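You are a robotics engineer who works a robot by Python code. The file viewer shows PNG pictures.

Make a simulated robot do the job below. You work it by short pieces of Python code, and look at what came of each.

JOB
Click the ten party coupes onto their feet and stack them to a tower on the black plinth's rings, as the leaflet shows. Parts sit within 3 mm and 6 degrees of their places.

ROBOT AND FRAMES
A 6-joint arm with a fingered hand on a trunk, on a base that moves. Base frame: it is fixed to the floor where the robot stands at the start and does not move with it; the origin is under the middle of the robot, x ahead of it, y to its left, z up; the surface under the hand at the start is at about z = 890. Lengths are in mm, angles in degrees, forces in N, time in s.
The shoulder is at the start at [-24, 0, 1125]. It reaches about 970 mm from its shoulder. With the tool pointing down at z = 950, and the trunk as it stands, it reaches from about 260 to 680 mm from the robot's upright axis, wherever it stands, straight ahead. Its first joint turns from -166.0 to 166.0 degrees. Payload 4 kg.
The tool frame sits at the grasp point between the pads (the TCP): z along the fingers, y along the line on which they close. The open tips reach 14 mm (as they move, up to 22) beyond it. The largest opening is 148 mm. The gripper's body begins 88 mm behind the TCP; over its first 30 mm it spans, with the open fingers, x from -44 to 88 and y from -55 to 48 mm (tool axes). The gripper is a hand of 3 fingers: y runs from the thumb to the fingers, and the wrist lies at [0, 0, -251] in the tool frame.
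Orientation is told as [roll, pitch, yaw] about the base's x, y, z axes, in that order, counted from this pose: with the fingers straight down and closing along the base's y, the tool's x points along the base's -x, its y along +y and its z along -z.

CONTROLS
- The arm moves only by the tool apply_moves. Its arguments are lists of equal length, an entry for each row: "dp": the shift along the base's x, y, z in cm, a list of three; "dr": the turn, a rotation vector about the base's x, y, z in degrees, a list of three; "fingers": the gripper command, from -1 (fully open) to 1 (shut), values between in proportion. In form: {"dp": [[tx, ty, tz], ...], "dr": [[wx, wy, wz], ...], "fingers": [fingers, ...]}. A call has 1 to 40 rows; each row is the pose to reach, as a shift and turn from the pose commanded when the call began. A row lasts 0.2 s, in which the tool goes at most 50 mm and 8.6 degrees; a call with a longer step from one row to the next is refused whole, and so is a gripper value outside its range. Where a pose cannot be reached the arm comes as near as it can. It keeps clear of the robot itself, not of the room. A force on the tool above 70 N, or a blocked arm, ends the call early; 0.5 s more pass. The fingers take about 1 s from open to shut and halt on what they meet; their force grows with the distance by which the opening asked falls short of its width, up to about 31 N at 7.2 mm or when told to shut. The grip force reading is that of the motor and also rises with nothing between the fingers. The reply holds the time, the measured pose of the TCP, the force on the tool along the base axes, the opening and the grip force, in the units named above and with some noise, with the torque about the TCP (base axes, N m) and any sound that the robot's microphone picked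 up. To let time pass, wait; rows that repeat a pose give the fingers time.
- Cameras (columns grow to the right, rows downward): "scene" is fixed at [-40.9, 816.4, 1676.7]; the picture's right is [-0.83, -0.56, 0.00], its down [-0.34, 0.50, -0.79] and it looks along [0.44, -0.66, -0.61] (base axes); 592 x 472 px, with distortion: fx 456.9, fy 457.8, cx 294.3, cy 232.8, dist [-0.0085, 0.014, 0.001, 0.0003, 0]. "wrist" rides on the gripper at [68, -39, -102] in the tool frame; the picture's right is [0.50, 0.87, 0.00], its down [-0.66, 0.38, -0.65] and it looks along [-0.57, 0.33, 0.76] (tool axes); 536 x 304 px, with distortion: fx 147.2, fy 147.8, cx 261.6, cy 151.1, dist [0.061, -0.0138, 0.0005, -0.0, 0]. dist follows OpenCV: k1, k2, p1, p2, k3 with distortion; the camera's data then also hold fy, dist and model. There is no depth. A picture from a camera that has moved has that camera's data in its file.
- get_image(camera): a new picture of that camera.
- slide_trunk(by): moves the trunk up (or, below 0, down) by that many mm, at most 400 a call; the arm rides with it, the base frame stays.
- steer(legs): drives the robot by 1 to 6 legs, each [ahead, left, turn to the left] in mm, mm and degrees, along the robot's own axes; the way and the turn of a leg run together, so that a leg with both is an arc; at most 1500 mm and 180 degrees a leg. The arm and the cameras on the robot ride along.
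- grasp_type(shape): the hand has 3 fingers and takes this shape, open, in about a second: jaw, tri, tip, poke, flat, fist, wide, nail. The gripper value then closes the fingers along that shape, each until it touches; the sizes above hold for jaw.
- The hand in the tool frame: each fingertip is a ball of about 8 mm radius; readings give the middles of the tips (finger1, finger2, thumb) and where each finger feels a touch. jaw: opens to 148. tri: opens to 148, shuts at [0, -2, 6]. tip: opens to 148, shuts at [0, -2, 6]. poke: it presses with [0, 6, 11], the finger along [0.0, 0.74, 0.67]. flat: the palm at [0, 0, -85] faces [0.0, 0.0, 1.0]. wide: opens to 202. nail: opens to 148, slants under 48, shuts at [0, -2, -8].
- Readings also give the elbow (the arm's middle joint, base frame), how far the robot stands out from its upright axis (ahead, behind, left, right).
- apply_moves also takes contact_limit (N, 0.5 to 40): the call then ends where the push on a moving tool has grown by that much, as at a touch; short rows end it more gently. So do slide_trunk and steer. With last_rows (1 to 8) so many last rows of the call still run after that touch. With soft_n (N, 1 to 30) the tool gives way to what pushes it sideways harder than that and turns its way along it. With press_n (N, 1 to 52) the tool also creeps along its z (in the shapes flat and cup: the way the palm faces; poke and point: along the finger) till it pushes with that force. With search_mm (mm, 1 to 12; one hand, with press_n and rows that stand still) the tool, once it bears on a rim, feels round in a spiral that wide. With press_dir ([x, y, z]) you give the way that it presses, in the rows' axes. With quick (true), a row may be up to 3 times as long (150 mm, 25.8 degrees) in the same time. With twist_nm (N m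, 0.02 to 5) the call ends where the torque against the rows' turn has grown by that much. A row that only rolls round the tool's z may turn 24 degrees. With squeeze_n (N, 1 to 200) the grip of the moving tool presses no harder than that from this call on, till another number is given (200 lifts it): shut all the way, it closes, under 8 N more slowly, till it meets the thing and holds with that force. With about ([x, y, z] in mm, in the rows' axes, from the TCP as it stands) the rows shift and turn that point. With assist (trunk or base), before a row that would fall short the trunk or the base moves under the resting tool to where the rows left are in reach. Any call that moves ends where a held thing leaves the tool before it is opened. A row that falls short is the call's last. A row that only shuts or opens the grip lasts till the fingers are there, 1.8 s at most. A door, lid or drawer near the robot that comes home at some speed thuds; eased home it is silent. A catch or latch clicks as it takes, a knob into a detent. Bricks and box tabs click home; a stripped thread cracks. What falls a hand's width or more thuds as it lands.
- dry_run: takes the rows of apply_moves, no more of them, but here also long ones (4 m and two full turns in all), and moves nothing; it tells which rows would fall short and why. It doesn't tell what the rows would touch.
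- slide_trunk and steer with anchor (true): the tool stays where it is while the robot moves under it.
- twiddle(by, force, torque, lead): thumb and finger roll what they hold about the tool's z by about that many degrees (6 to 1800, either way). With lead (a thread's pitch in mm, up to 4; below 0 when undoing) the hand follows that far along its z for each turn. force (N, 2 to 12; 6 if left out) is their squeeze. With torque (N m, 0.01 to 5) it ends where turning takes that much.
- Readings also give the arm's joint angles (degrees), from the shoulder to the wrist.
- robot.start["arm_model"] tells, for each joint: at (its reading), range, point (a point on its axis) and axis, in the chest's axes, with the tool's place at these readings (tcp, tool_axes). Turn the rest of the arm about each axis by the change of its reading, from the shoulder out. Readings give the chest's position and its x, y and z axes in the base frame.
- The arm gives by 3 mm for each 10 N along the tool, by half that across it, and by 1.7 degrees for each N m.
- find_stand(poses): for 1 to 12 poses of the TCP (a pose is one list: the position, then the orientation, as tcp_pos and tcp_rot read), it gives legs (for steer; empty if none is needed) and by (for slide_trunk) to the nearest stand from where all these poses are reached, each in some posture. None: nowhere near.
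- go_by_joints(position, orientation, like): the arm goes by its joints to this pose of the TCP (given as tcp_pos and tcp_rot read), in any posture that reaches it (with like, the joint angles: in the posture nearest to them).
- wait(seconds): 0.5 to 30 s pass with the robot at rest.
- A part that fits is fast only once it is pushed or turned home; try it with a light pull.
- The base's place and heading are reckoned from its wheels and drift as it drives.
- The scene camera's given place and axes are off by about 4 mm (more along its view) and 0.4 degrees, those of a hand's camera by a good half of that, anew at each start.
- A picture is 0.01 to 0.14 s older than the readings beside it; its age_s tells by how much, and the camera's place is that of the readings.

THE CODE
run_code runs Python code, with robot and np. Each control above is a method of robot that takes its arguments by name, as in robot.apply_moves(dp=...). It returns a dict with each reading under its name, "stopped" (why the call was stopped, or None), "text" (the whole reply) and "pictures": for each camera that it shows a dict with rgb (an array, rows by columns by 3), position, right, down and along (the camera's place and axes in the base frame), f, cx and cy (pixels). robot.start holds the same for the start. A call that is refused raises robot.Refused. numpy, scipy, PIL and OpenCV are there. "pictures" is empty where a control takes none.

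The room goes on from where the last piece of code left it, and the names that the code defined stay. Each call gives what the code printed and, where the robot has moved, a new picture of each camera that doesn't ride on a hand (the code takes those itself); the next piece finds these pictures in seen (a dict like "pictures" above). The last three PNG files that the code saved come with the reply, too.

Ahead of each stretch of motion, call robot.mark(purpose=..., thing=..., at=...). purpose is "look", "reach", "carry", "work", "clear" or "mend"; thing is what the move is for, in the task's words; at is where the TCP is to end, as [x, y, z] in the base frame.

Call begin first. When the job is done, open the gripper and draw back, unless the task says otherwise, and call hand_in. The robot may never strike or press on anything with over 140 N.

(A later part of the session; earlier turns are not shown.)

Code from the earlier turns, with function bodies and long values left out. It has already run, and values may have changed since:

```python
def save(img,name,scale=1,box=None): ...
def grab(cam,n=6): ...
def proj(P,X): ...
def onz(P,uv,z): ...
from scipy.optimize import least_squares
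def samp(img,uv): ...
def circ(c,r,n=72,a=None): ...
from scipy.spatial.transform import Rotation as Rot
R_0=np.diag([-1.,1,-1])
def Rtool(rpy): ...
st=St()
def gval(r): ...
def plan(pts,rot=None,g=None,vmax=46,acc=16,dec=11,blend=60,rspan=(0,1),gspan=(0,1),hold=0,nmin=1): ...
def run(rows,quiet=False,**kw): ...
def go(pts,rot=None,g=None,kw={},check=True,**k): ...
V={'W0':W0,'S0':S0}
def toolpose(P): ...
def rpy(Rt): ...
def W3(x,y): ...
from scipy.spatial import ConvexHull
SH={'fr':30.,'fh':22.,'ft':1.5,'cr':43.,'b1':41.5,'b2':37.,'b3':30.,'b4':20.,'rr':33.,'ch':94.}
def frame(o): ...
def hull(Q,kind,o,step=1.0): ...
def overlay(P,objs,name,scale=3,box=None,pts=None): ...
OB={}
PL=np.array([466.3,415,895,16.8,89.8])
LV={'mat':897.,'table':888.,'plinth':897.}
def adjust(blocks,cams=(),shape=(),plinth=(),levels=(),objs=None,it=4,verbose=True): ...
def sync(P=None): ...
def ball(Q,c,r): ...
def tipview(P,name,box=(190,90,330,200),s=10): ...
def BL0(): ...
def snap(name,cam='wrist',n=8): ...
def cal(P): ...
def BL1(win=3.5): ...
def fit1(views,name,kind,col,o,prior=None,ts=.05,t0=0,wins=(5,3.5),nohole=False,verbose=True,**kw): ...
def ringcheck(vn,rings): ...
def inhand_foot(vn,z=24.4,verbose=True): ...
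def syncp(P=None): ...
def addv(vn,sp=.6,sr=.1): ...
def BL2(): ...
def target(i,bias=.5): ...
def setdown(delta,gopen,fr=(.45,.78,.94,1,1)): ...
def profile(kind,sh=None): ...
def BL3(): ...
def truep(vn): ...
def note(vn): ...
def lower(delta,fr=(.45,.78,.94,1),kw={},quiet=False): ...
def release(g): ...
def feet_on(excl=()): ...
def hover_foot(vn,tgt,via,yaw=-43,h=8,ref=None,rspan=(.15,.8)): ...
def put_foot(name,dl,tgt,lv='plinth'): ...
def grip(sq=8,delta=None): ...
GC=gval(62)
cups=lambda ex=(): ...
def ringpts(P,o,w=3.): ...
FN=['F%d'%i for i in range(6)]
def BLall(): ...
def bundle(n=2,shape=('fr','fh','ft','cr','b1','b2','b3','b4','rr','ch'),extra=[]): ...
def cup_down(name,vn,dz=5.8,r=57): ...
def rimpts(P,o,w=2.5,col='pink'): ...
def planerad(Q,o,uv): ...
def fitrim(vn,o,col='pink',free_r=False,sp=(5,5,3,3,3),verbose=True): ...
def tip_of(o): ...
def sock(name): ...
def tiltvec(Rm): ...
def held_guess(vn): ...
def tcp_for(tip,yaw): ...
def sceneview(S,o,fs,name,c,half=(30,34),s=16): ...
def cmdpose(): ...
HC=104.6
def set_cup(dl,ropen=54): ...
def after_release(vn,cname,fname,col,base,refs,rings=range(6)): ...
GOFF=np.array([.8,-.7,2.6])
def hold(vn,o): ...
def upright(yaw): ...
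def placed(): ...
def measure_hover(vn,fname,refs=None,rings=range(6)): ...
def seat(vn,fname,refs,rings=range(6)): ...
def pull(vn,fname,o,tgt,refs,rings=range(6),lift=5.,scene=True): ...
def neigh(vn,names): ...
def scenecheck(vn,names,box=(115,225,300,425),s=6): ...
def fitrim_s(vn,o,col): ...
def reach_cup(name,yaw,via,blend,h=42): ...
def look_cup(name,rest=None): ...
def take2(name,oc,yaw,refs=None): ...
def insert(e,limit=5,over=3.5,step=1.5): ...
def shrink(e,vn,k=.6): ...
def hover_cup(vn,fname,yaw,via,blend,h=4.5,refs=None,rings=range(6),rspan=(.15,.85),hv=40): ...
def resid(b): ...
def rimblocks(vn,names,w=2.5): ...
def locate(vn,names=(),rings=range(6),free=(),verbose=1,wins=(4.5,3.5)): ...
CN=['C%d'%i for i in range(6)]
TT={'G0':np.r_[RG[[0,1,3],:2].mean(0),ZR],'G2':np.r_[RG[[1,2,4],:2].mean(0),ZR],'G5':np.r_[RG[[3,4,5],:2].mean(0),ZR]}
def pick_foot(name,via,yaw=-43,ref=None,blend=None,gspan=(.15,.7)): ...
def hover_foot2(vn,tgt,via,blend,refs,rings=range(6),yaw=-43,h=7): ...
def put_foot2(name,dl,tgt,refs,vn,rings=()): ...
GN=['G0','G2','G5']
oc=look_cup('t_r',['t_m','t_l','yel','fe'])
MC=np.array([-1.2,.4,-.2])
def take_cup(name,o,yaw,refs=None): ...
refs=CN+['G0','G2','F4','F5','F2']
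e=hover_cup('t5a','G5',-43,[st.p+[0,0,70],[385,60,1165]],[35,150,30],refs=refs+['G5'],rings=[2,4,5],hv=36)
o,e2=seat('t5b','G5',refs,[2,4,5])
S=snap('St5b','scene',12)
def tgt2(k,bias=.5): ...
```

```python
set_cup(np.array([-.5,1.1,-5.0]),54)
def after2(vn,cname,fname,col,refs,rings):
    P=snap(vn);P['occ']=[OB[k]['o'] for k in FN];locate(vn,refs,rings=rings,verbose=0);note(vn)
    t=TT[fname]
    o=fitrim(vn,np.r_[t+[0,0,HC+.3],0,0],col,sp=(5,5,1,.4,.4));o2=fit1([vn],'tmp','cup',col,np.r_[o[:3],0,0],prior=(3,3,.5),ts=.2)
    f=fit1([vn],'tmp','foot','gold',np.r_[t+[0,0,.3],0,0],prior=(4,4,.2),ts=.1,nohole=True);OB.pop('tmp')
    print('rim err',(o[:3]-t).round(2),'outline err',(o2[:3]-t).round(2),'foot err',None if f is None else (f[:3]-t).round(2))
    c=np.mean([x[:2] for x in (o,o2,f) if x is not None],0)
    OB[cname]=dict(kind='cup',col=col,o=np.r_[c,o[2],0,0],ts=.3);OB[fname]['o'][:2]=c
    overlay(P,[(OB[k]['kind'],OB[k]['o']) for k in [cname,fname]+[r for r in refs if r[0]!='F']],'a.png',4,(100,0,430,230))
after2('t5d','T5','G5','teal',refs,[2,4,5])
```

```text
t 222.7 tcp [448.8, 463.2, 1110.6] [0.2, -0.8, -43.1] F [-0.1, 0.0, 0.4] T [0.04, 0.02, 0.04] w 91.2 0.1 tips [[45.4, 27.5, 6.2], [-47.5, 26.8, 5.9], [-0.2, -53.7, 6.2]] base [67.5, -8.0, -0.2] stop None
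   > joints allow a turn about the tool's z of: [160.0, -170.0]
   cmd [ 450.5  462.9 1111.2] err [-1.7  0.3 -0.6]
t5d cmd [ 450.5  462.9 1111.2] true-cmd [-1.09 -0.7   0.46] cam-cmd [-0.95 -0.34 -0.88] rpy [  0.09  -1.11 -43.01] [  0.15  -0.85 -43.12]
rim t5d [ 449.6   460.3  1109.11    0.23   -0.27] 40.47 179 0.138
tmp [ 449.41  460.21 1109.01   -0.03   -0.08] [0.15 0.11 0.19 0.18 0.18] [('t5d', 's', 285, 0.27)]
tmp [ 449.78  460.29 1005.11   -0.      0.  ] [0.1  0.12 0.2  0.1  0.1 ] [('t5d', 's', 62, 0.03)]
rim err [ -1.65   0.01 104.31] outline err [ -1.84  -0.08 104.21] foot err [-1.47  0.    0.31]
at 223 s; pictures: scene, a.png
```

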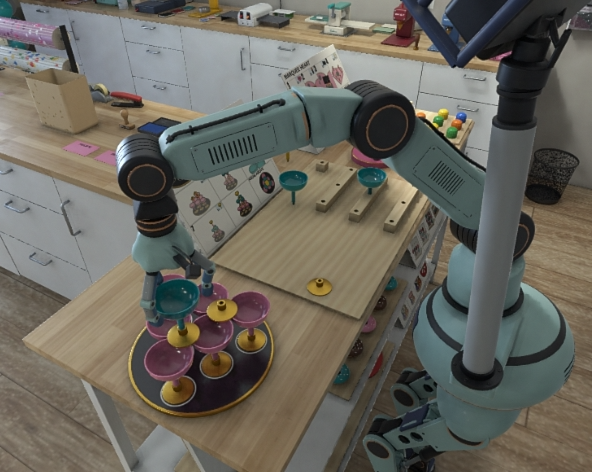

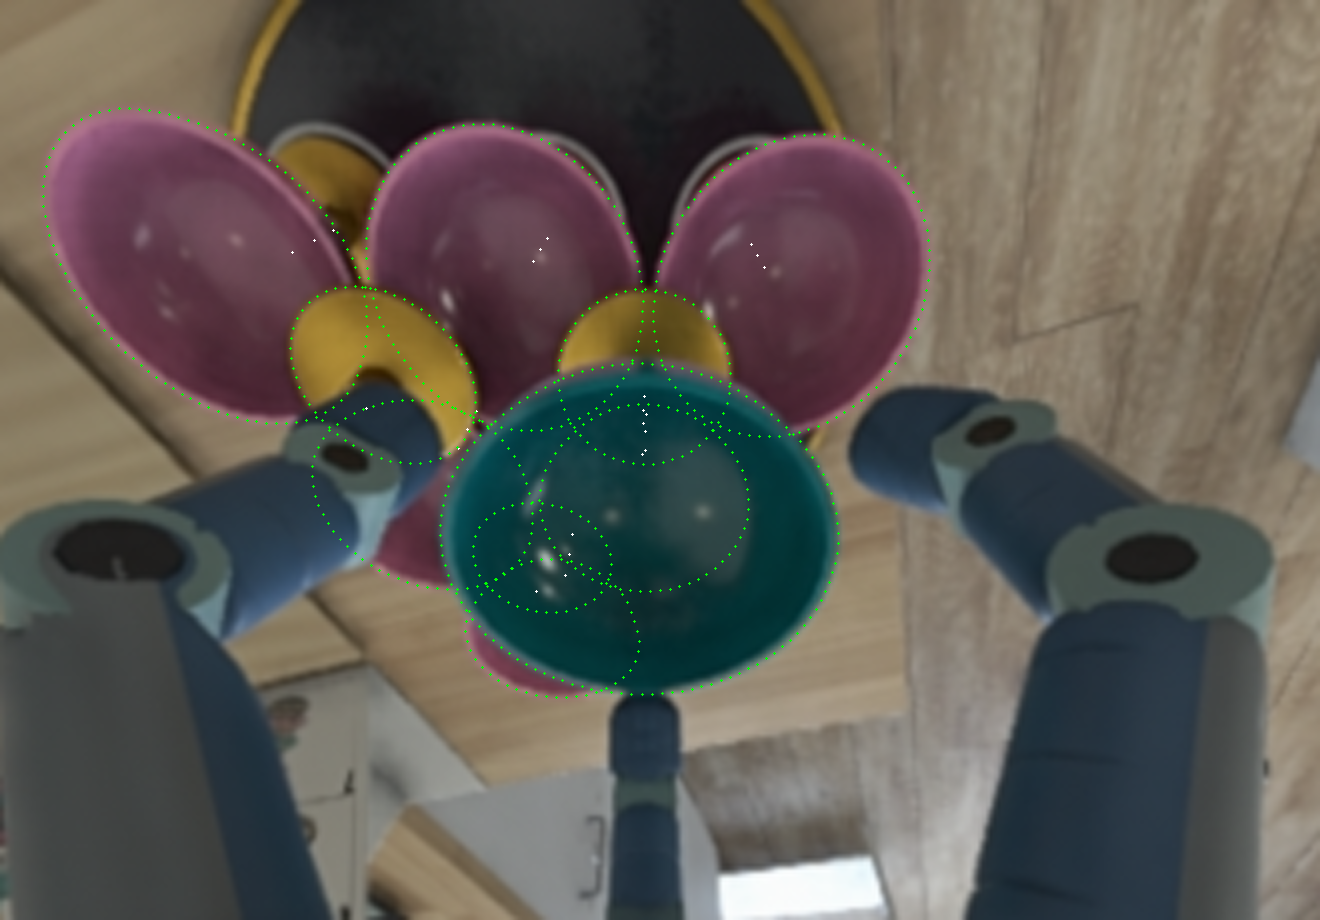

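```python
def reach2(name,yaw,via,blend,rest,h=42):
    o=OB[name]['o'];robot.mark(purpose='reach',thing=OB[name]['col']+' coupe',at=(o[:3]+[0,0,3]).round(0).tolist())
    go(via+[o[:3]+[0,0,h]-MC],rot=yaw,g=GC,gspan=(.14,.6),rspan=(.12,.88),blend=blend,acc=12,dec=9)
    return look_cup(name,rest)
o=OB['t_m']['o']
oc=reach2('t_m',-43,[st.p+[0,0,62],[440,100,1160],o[:3]+[0,0,95]],[30,150,45],['t_l','yel','fe'])
S=snap('S7','scene',12);overlay(S,[(OB[k]['kind'],OB[k]['o']) for k in CN+GN+['T5']],'b.png',7,(125,245,290,415))
for k in ('T5','G5','G2'):
    x=fit1(['S7'],'tmp',OB[k]['kind'],OB[k]['col'],OB[k]['o'],prior=(3,3,.05),ts=.05,nohole=True,verbose=False);print(k,(x[:3]-OB[k]['o'][:3]).round(2));OB.pop('tmp')
```

```text
t 227.8 tcp [427.6, -282.2, 1034.8] [0.1, -0.1, -42.9] F [0.3, 0.4, -0.6] T [0.0, -0.04, 0.02] w 106.0 0.1 tips [[54.0, 30.4, 5.7], [-54.0, 31.4, 6.0], [0.3, -62.1, 6.0]] base [67.5, -8.0, -0.2] stop None
   > joints allow a turn about the tool's z of: [260.0, -80.0]
   cmd [ 426.1 -282.8 1036. ] err [ 1.5  0.6 -1.2]
t_m_h cmd [ 426.1 -282.8 1036. ] true-cmd [ 0.14  0.09 -1.71] cam-cmd [ 0.26 -0.52 -0.89] rpy [  0.11  -0.27 -42.83] [  0.1   -0.01 -43.13]
rim t_m_h [ 425.06 -283.01  993.3    -0.03   -0.36] 40.47 179 0.131
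tmp [ 424.69 -282.92  993.93   -0.01   -0.11] [0.13 0.1  0.3  0.26 0.26] [('t_m_h', 's', 247, 0.14)]
map [ 424.86 -282.39  993.77   -0.19   -0.03]
T5 [ 0.46 -1.59  0.  ]
G5 [-0.33 -0.71  0.  ]
G2 [-0.24 -0.74 -0.  ]
at 228 s; pictures: scene, a.png, b.png
```

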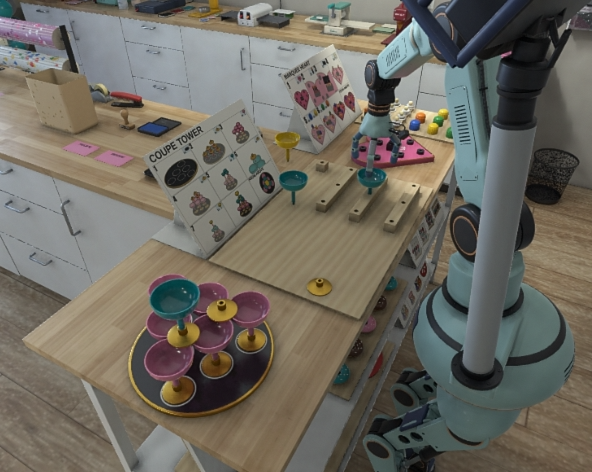

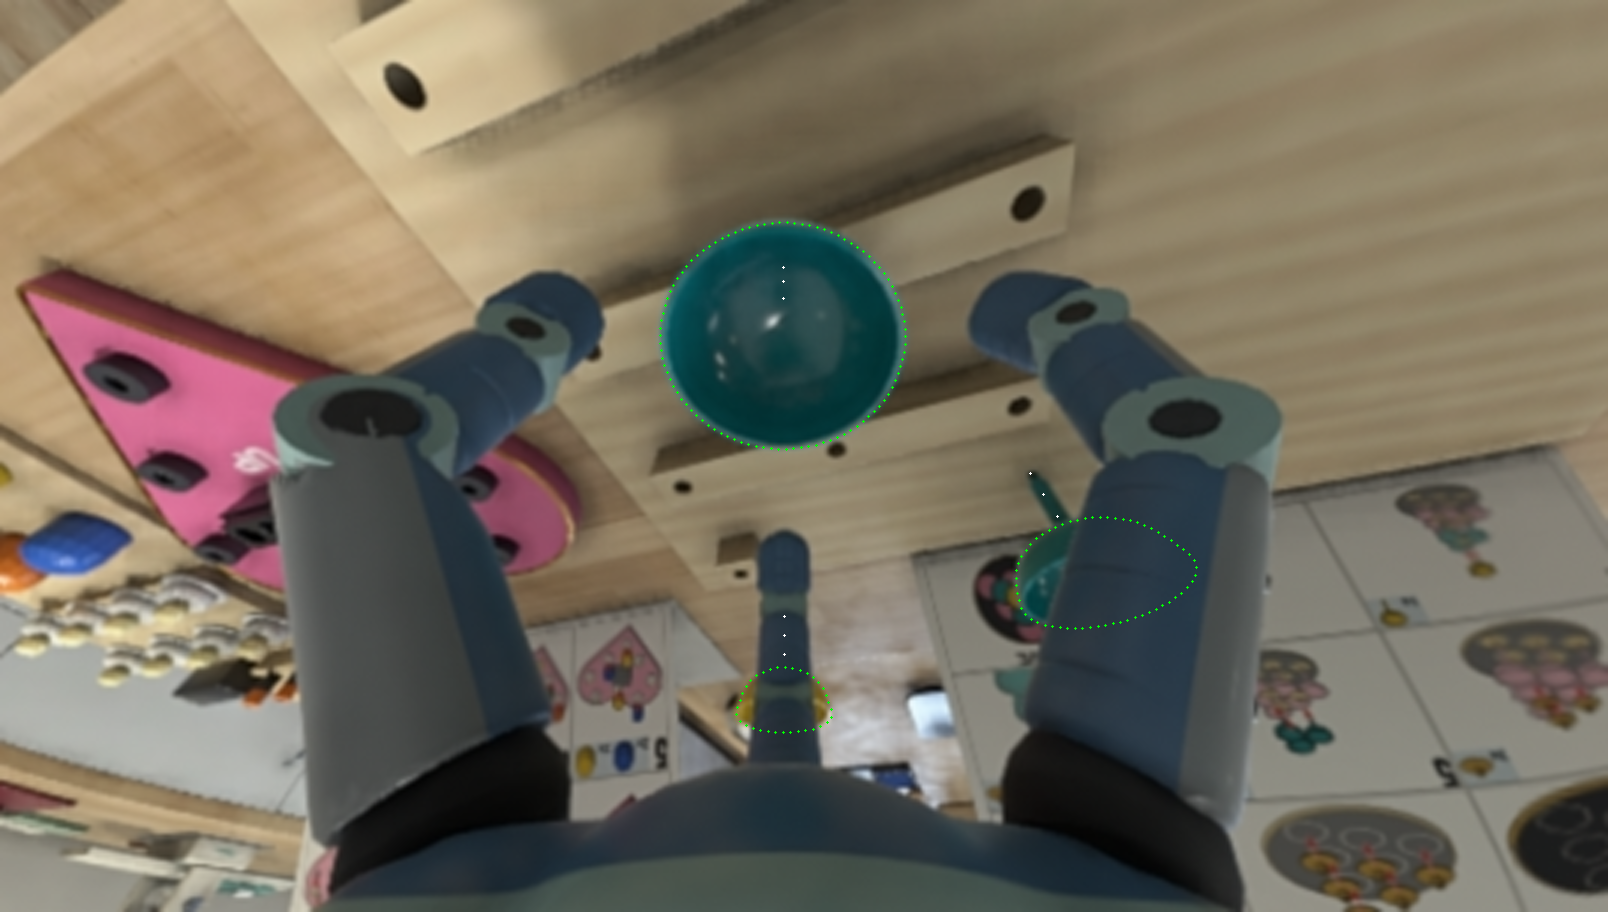

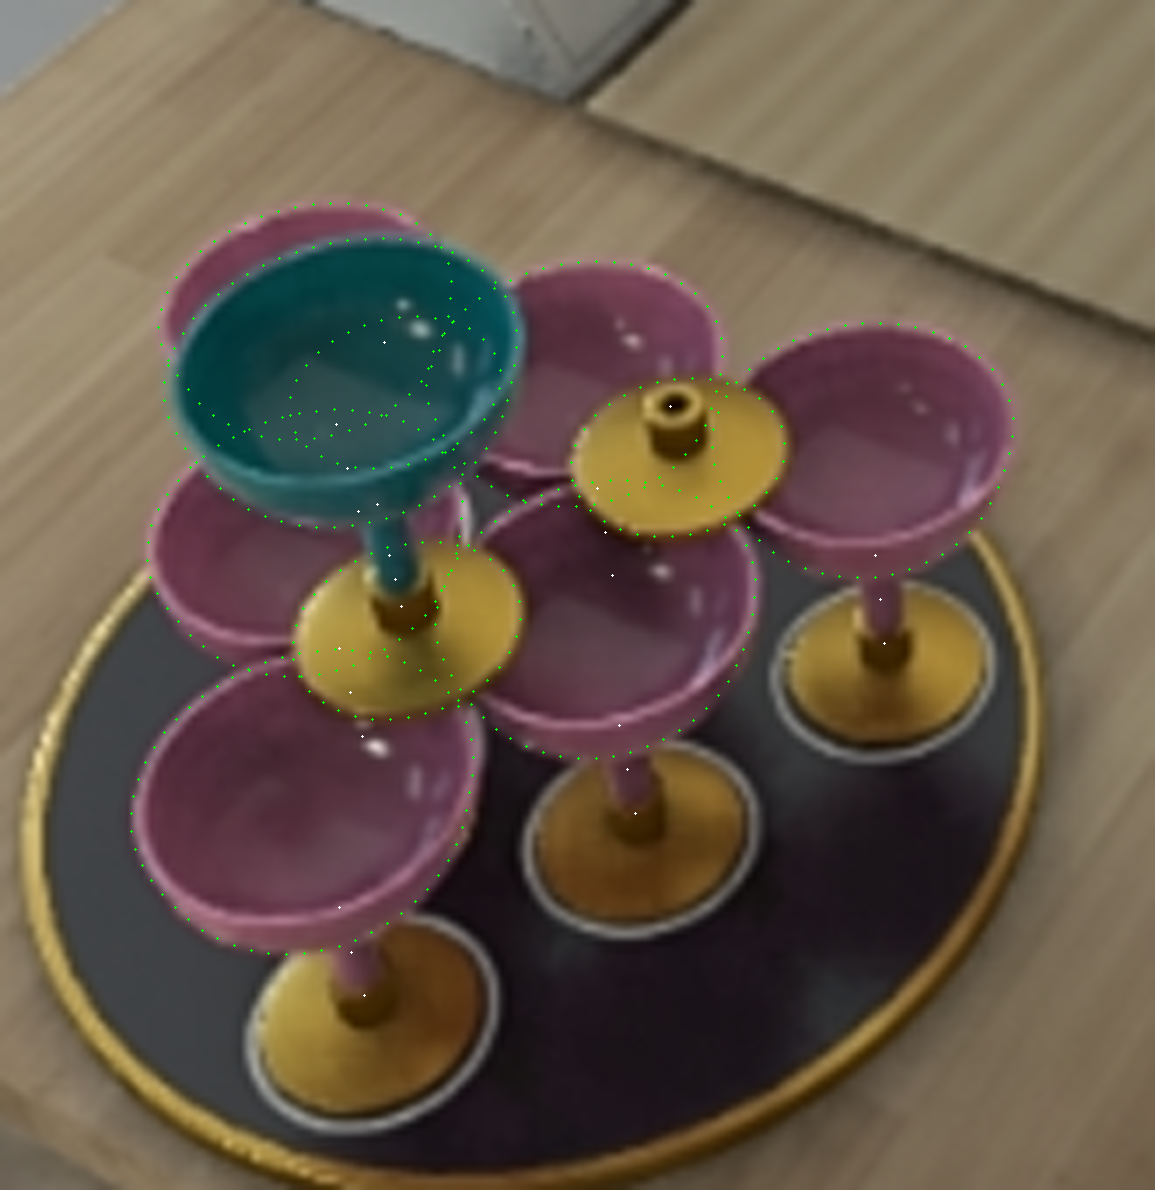

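```python
take2('t_m',oc,-43,['t_l','yel','fe'])
refs=CN+['G2','G5','T5']
e=hover_cup('t0a','G0',-43,[st.p+[0,0,75],[480,60,1168]],[38,150,30],refs=refs+['G0'],rings=[],hv=38)
```

```text
dl [  0.41  -0.46 -38.79]
t 230.1 tcp [426.6, -283.7, 997.5] [0.1, -0.1, -42.9] F [-0.5, 0.1, -0.6] T [0.0, -0.02, -0.01] w 79.9 12.0 tips [[40.6, 23.6, 6.0], [-40.8, 23.2, 6.1], [0.1, -48.6, 6.1]] base [67.5, -8.0, -0.2] stop None
   > mean force: [0.15, -0.2, -0.03]
   > touch: [[36.1, 21.6, 6.4], [-35.8, 20.3, 6.2], [0.1, -42.7, 6.4]]
   > joints allow a turn about the tool's z of: [260.0, -80.0]
   cmd [ 426.5 -283.2  997.2] err [ 0.1 -0.5  0.3]
t_m_g cmd [ 426.5 -283.2  997.2] true-cmd [ 1.13  0.2  -0.68] cam-cmd [ 0.35  1.26 -0.63] rpy [  0.08  -0.32 -42.87] [  0.05  -0.   -42.92]
rim t_m_g [ 426.3  -283.44  993.57    0.03   -0.2 ] 40.47 173 0.148
rim-tcp [-1.29 -0.39 -2.93] tip moved [ 1.74 -0.42 -0.05] htip [ 0.49 -0.99 96.13]
tmp [ 426.86 -283.41  993.82   -0.12    1.13] [0.17 0.14 0.29 0.38 0.48] [('t_m_g', 's', 255, 0.19)]
held as [ 426.58 -283.43  993.82    0.28    1.05]
t 232.6 tcp [460.1, -51.7, 1137.1] [-0.3, -0.6, -42.9] F [-0.1, -0.2, -0.3] T [-0.02, -0.02, 0.02] w 36.8 0.1 tips [[22.2, 13.4, 5.7], [-22.2, 12.4, 6.0], [0.3, -28.9, 5.3]] base [67.5, -8.2, -0.2] stop stopped in row 11: the held thing left the tool; the commanded pose is now the measured one
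   > joints allow a turn about the tool's z of: [220.0, -120.0]
   > heard: thud
   > stopped in row 11: the held thing left the tool; the commanded pose is now the measured one
   cmd [ 516.7  399.7 1127.2] err [ -56.6 -451.4    9.9]
v_t0a [0. 0. 0. 0. 0. 0.] [0.8 0.8 0.8 0.1 0.1 0.1]
[]
t0a cmd [ 516.7  399.7 1127.2] true-cmd [ -56.46 -454.26    9.21] cam-cmd [ -56.46 -454.26    9.21] rpy [ -0.22  -0.78 -42.82] [ -0.28  -0.49 -42.97]
rim t0a [ 456.66  -45.09 1134.85  -14.06   -1.01] 40.47 9 0.34
tip-socket [ -56.64 -466.97   17.66] [ -57.17 -454.45   13.73]
at 234 s; pictures: scene, a.png, b.png
```

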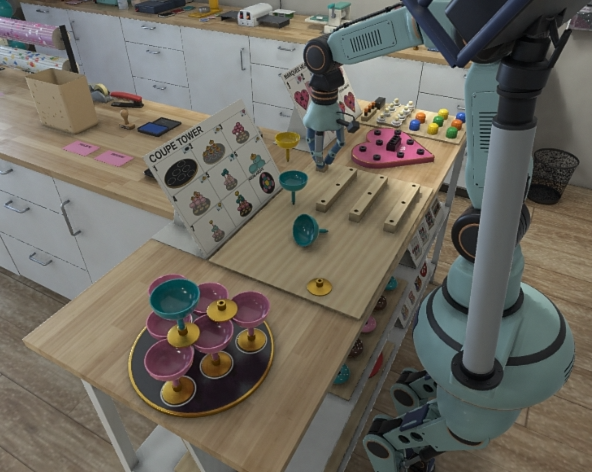

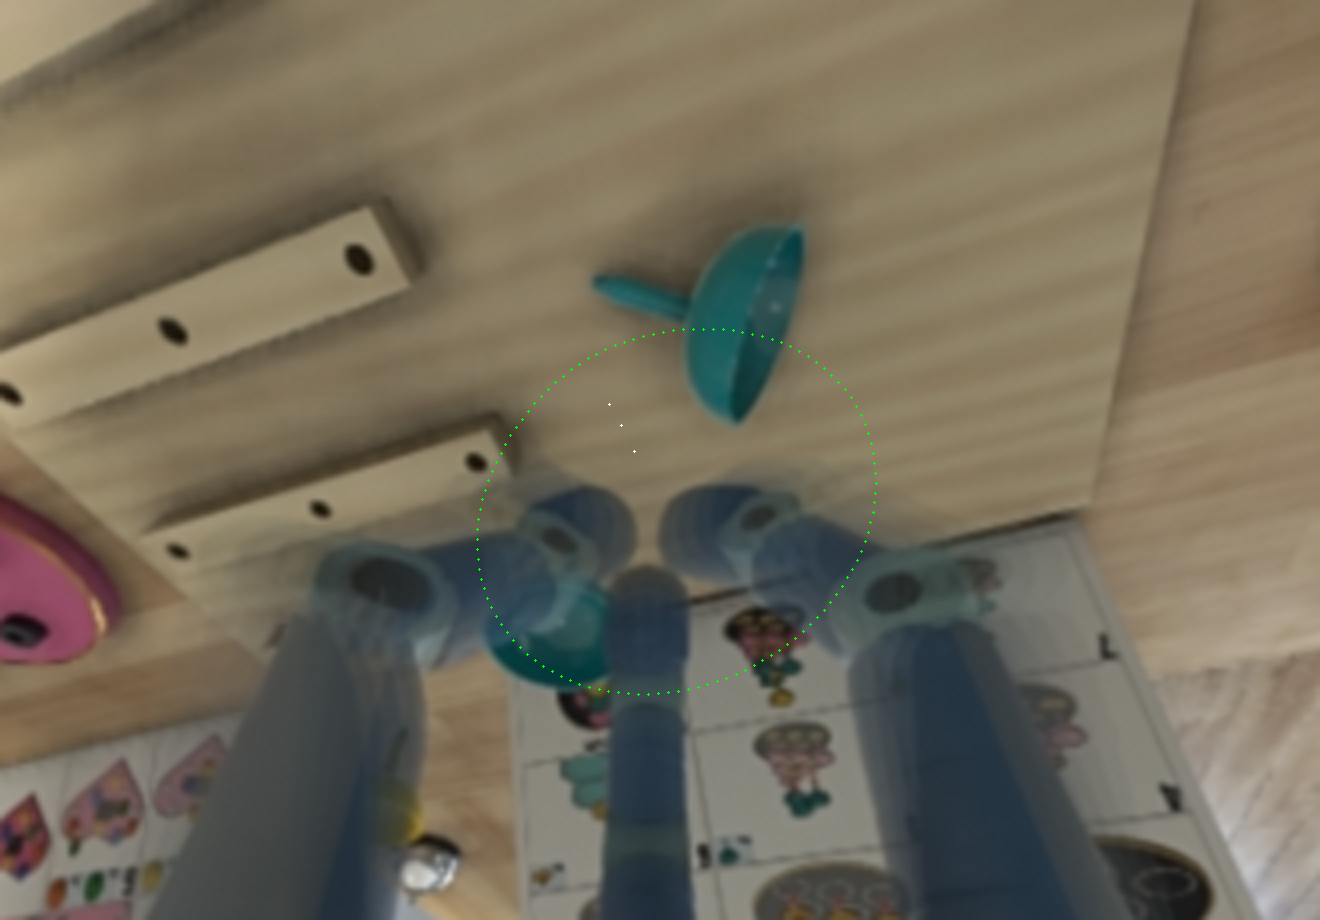

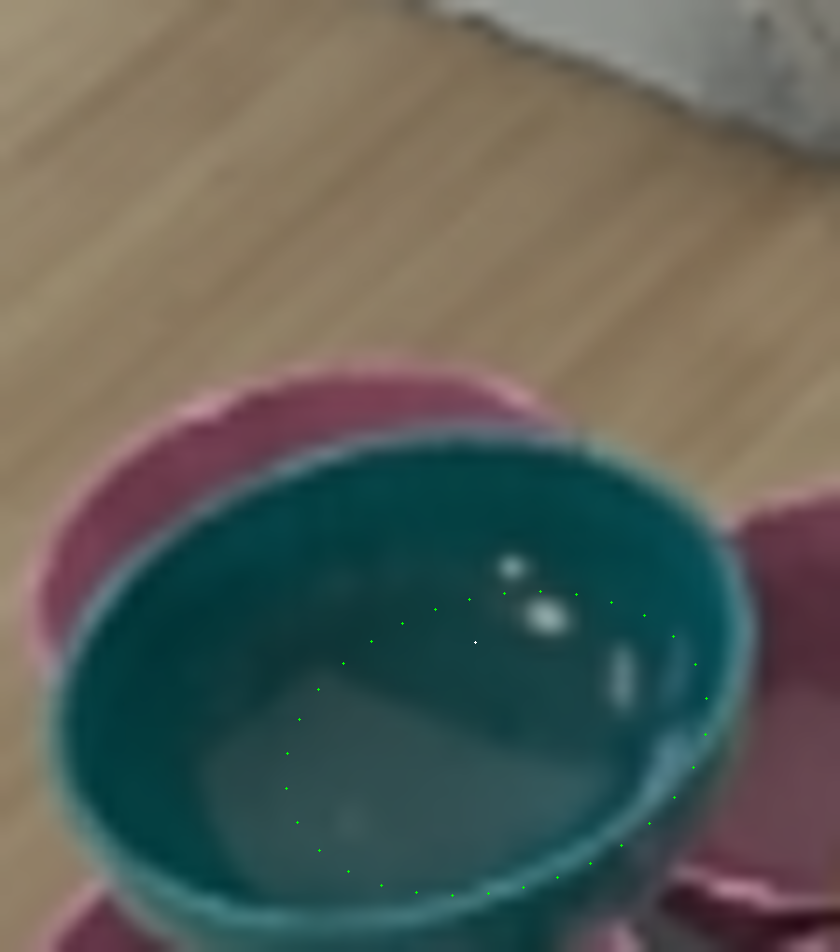

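```python
P=snap('drop1');S=snap('Sdrop1','scene',12)
p,Rt=toolpose(P);print(p,rpy(Rt))
st.p=(p+np.array(st.last['tcp_pos']))/2;st.R=Rot.from_euler('xyz',[-.3,-.55,-42.95],degrees=True)
locate('drop1',['t_l','fe','yel'],rings=(),verbose=1)
def W4(x,y): return (100+(x+.5)/4-.5,(y+.5)/4-.5)
save(S['rgb'],'b.png',14,(280,200,345,260))
tipw=onz(cal(P),W4(595,282),903)[0];rimc=onz(cal(P),W4(768,322),939)[0];print(tipw,rimc,np.linalg.norm(rimc-tipw))
save(P['rgb'],'a.png',3)
```

```text
[ 460.23772636  -54.5775396  1136.39752531] [ -0.28198811  -0.49246129 -42.969835  ]
v_drop1 [ 1.01 -0.42  0.23  0.04  0.1  -0.  ] [0.56 0.53 0.78 0.08 0.08 0.1 ]
[('t_l', 'si', 39, 0.34)]
[452.39315258 -80.15666771 903.        ] [478.65883975  -0.71877516 939.        ] 91.08383552992318
at 234 s; pictures: b.png, a.png
```

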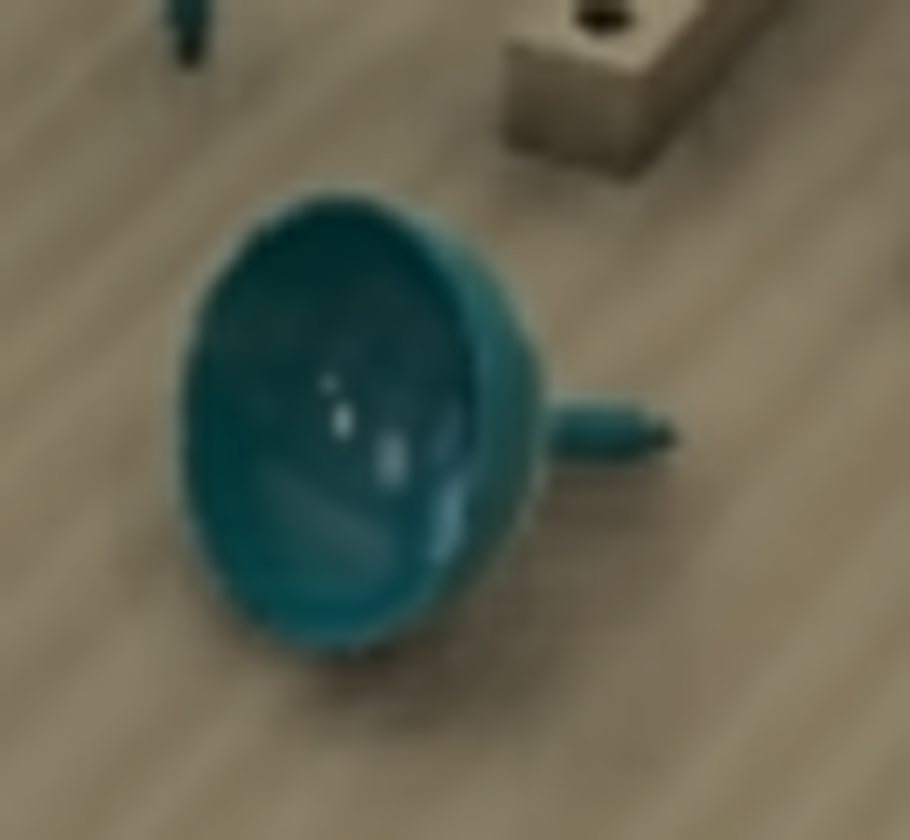

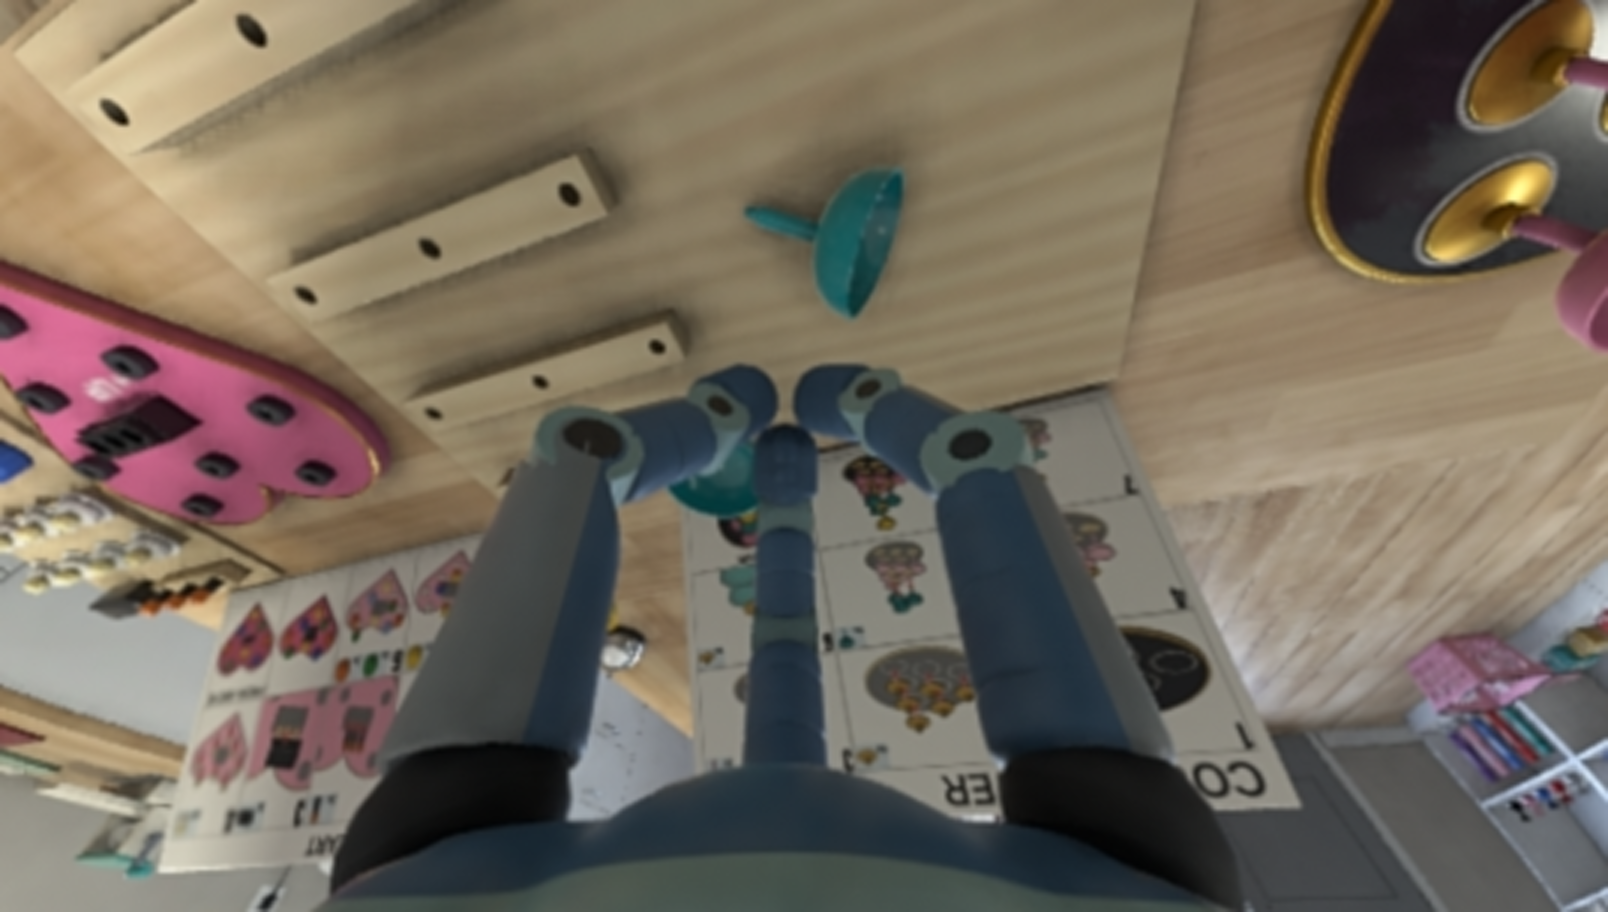

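```python
def pose_from(c,az,el):
    a=np.array([np.cos(np.radians(el))*np.cos(np.radians(az)),np.cos(np.radians(el))*np.sin(np.radians(az)),np.sin(np.radians(el))])
    k=np.cross([0,0,1.],a);k*=(90-el)/np.linalg.norm(k);return np.r_[c,k[:2]],a
def hullpoly(Q,o):
    h,r=profile('cup');X=np.concatenate([circ([0,0,a],b,90) for a,b in zip(h[::2],r[::2])])@frame(o).T+o[:3]
    u=proj(Q,X);return ConvexHull(u).equations
def sil_pts(P,o,w=4):
    Q=cal(P);p,n=hull(Q,'cup',o);s=np.arange(-w,w+.01,.25);c=samp(P['rgbf'],p[:,None]+s[None,:,None]*n[:,None]).clip(0,255)
    f=(c[...,1]+c[...,2])/2-c[...,0];f=f/(c.sum(2)/3+30)
    ok=(f[:,:4].mean(1)>.12)&(f[:,-4:].mean(1)<0)
    mid=(f[:,:4].mean(1)+f[:,-4:].mean(1))/2;x=s[0]+.25*((f>mid[:,None]).sum(1)-.5)
    return (p+x[:,None]*n)[ok]
def fit_lying(views,x0,tips={}):
    x=np.array(x0,float)
    for w in (5,3.5,3):
        o,a=pose_from(x[:3],x[3],x[4]);E={v:sil_pts(V[v],o,w) for v in views}
        def f(x):
            o,a=pose_from(x[:3],x[3],x[4]);r=[]
            for v in views:
                eq=hullpoly(cal(V[v]),o);r+=list((E[v]@eq[:,:2].T+eq[:,2]).max(1))
            tip=o[:3]-a*SH['ch']
            for v,uv in tips.items(): r+=list(2*(proj(cal(V[v]),tip)[0]-uv))
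            r.append((tip[2]-LV['mat']-2.6)*2)
            h,rr=profile('cup');r.append((np.min(o[2]+h*a[2]-rr*np.sqrt(1-a[2]**2))-LV['mat'])*3)
            return np.array(r)
        s=least_squares(f,x,loss='soft_l1',f_scale=.4,diff_step=1e-5);x=s.x
    print(x.round(2),{v:len(E[v]) for v in E},np.median(np.abs(s.fun)).round(2),s.fun[-6:].round(1));return x
xl=fit_lying(['drop1','Sdrop1'],[479,0,940,71.7,23],{'drop1':W3(747,212),'Sdrop1':(280+672/14-.5,200+437/14-.5)})
ol,al=pose_from(xl[:3],xl[3],xl[4])
overlay(V['drop1'],[('cup',ol)],'a.png',10,(235,40,320,120));overlay(V['Sdrop1'],[('cup',ol)],'b.png',14,(280,200,345,260))
Rl=Rot.from_rotvec([ol[3],ol[4],0],degrees=True)*Rot.from_euler('z',xl[3]-90,degrees=True);rotl=Rl.as_euler('xyz',degrees=True);print(rotl,'tool z',Rtool(rotl)[:,2])
pre=ol[:3]+al*34
rows=plan([st.p+[10,45,-70],pre+[0,0,45],pre],rot=rotl,g=gval(58),rspan=(0,.75),gspan=(0,.6),blend=[60,30],acc=9,dec=7,vmax=25)
print(len(rows['dp']),robot.dry_run(**rows)['text'])
for dp,dr in zip(rows['dp'],rows['dr']):
    p=st.p+np.array(dp)*10;Rt=(Rot.from_rotvec(dr,degrees=True)*st.R).as_matrix()@R_0;w=p-Rt[:,2]*251
    print(p.round(0),'wrist',w.round(0),'to rims',round(min(np.hypot(max(np.hypot(*(w[:2]-OB[k]['o'][:2]))-43,0),max(w[2]-OB[k]['o'][2]-22,0)) for k in placed())))
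```

```text
[482.97  -1.86 942.44  66.81  24.51] {'drop1': 119, 'Sdrop1': 86} 0.38 [-1.1 -3.4  0.3 -0.1  1.3 -0.2]
[-65.49155842   0.         -23.18734275] tool z [-0.35826305 -0.83640056 -0.41482731]
14 every row is in reach
fingertips at the last pose, as now bent (base frame): [[485.0, 27.0, 949.0], [502.0, 20.0, 949.0], [491.0, 18.0, 964.0]]
[ 461.  -51. 1133.] wrist [ 465.  -41. 1384.] to rims 493
[ 462.  -45. 1123.] wrist [ 477.  -17. 1372.] to rims 470
[ 464.  -35. 1108.] wrist [ 496.   21. 1351.] to rims 433
[ 467.  -25. 1093.] wrist [ 514.   59. 1324.] to rims 394
[ 470.  -16. 1077.] wrist [ 531.   97. 1294.] to rims 350
[ 474.   -6. 1062.] wrist [ 546.  132. 1259.] to rims 303
[ 478.    3. 1046.] wrist [ 559.  165. 1220.] to rims 256
[ 484.   11. 1031.] wrist [ 570.  195. 1178.] to rims 210
[ 489.   19. 1015.] wrist [ 579.  221. 1133.] to rims 163
[493.  24. 998.] wrist [ 583.  234. 1102.] to rims 134
[495.  26. 980.] wrist [ 585.  236. 1084.] to rims 123
[495.  27. 967.] wrist [ 585.  237. 1071.] to rims 117
[495.  27. 959.] wrist [ 585.  237. 1063.] to rims 114
[495.  27. 957.] wrist [ 585.  237. 1061.] to rims 113
at 234 s; pictures: scene, a.png, b.png
```

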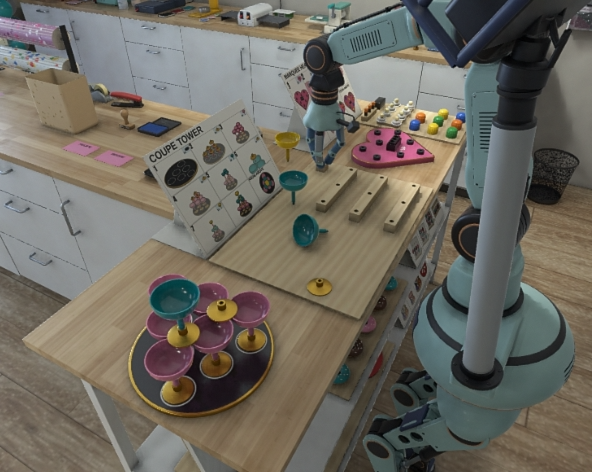

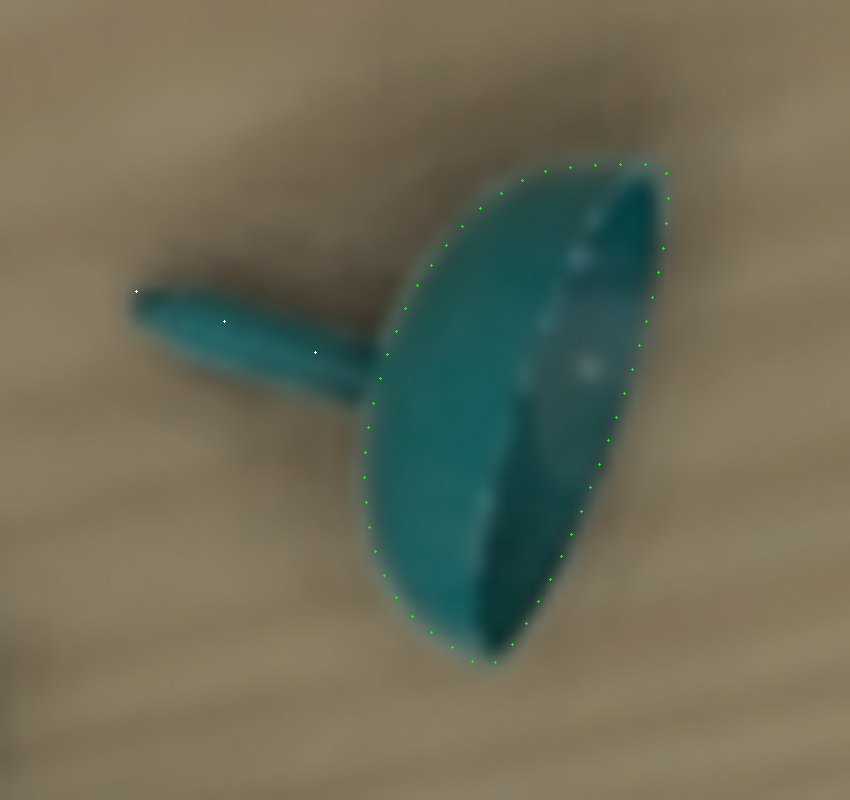

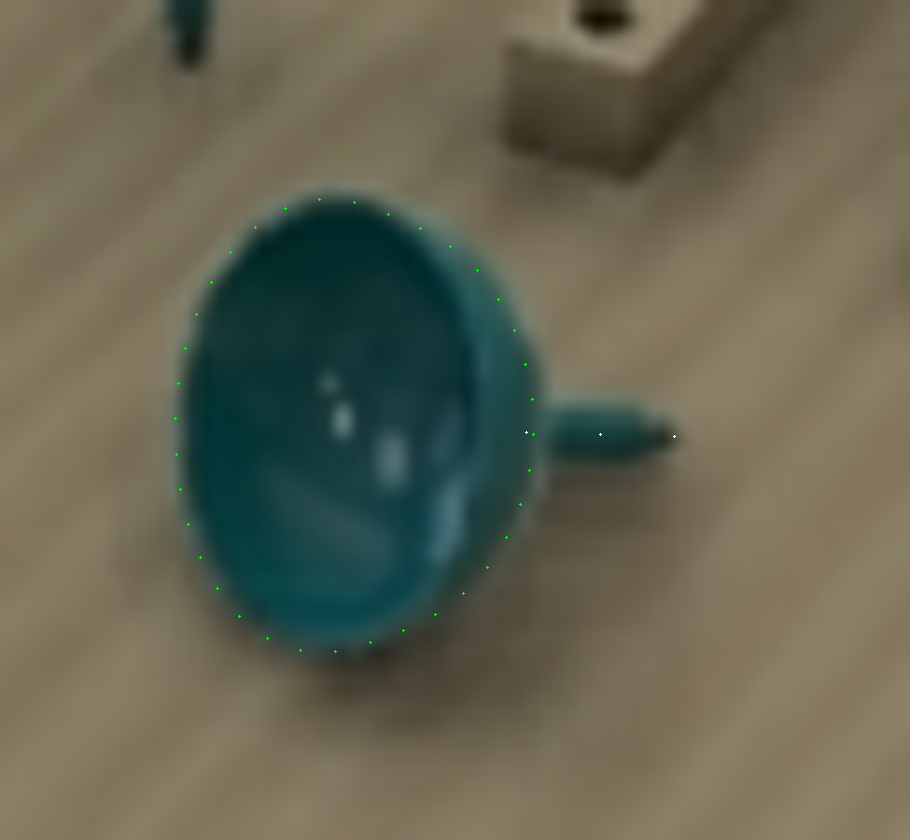

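```python
import inspect
from PIL import Image
S=grab('scene',8);W=grab('wrist',8)
Image.fromarray(np.clip(S['rgb'],0,255).astype('uint8')).resize((1184,944),Image.LANCZOS).save('a.png')
Image.fromarray(np.clip(W['rgb'],0,255).astype('uint8')).resize((1340,760),Image.LANCZOS).save('b.png')
```

```text
at 234 s; pictures: a.png, b.png
```

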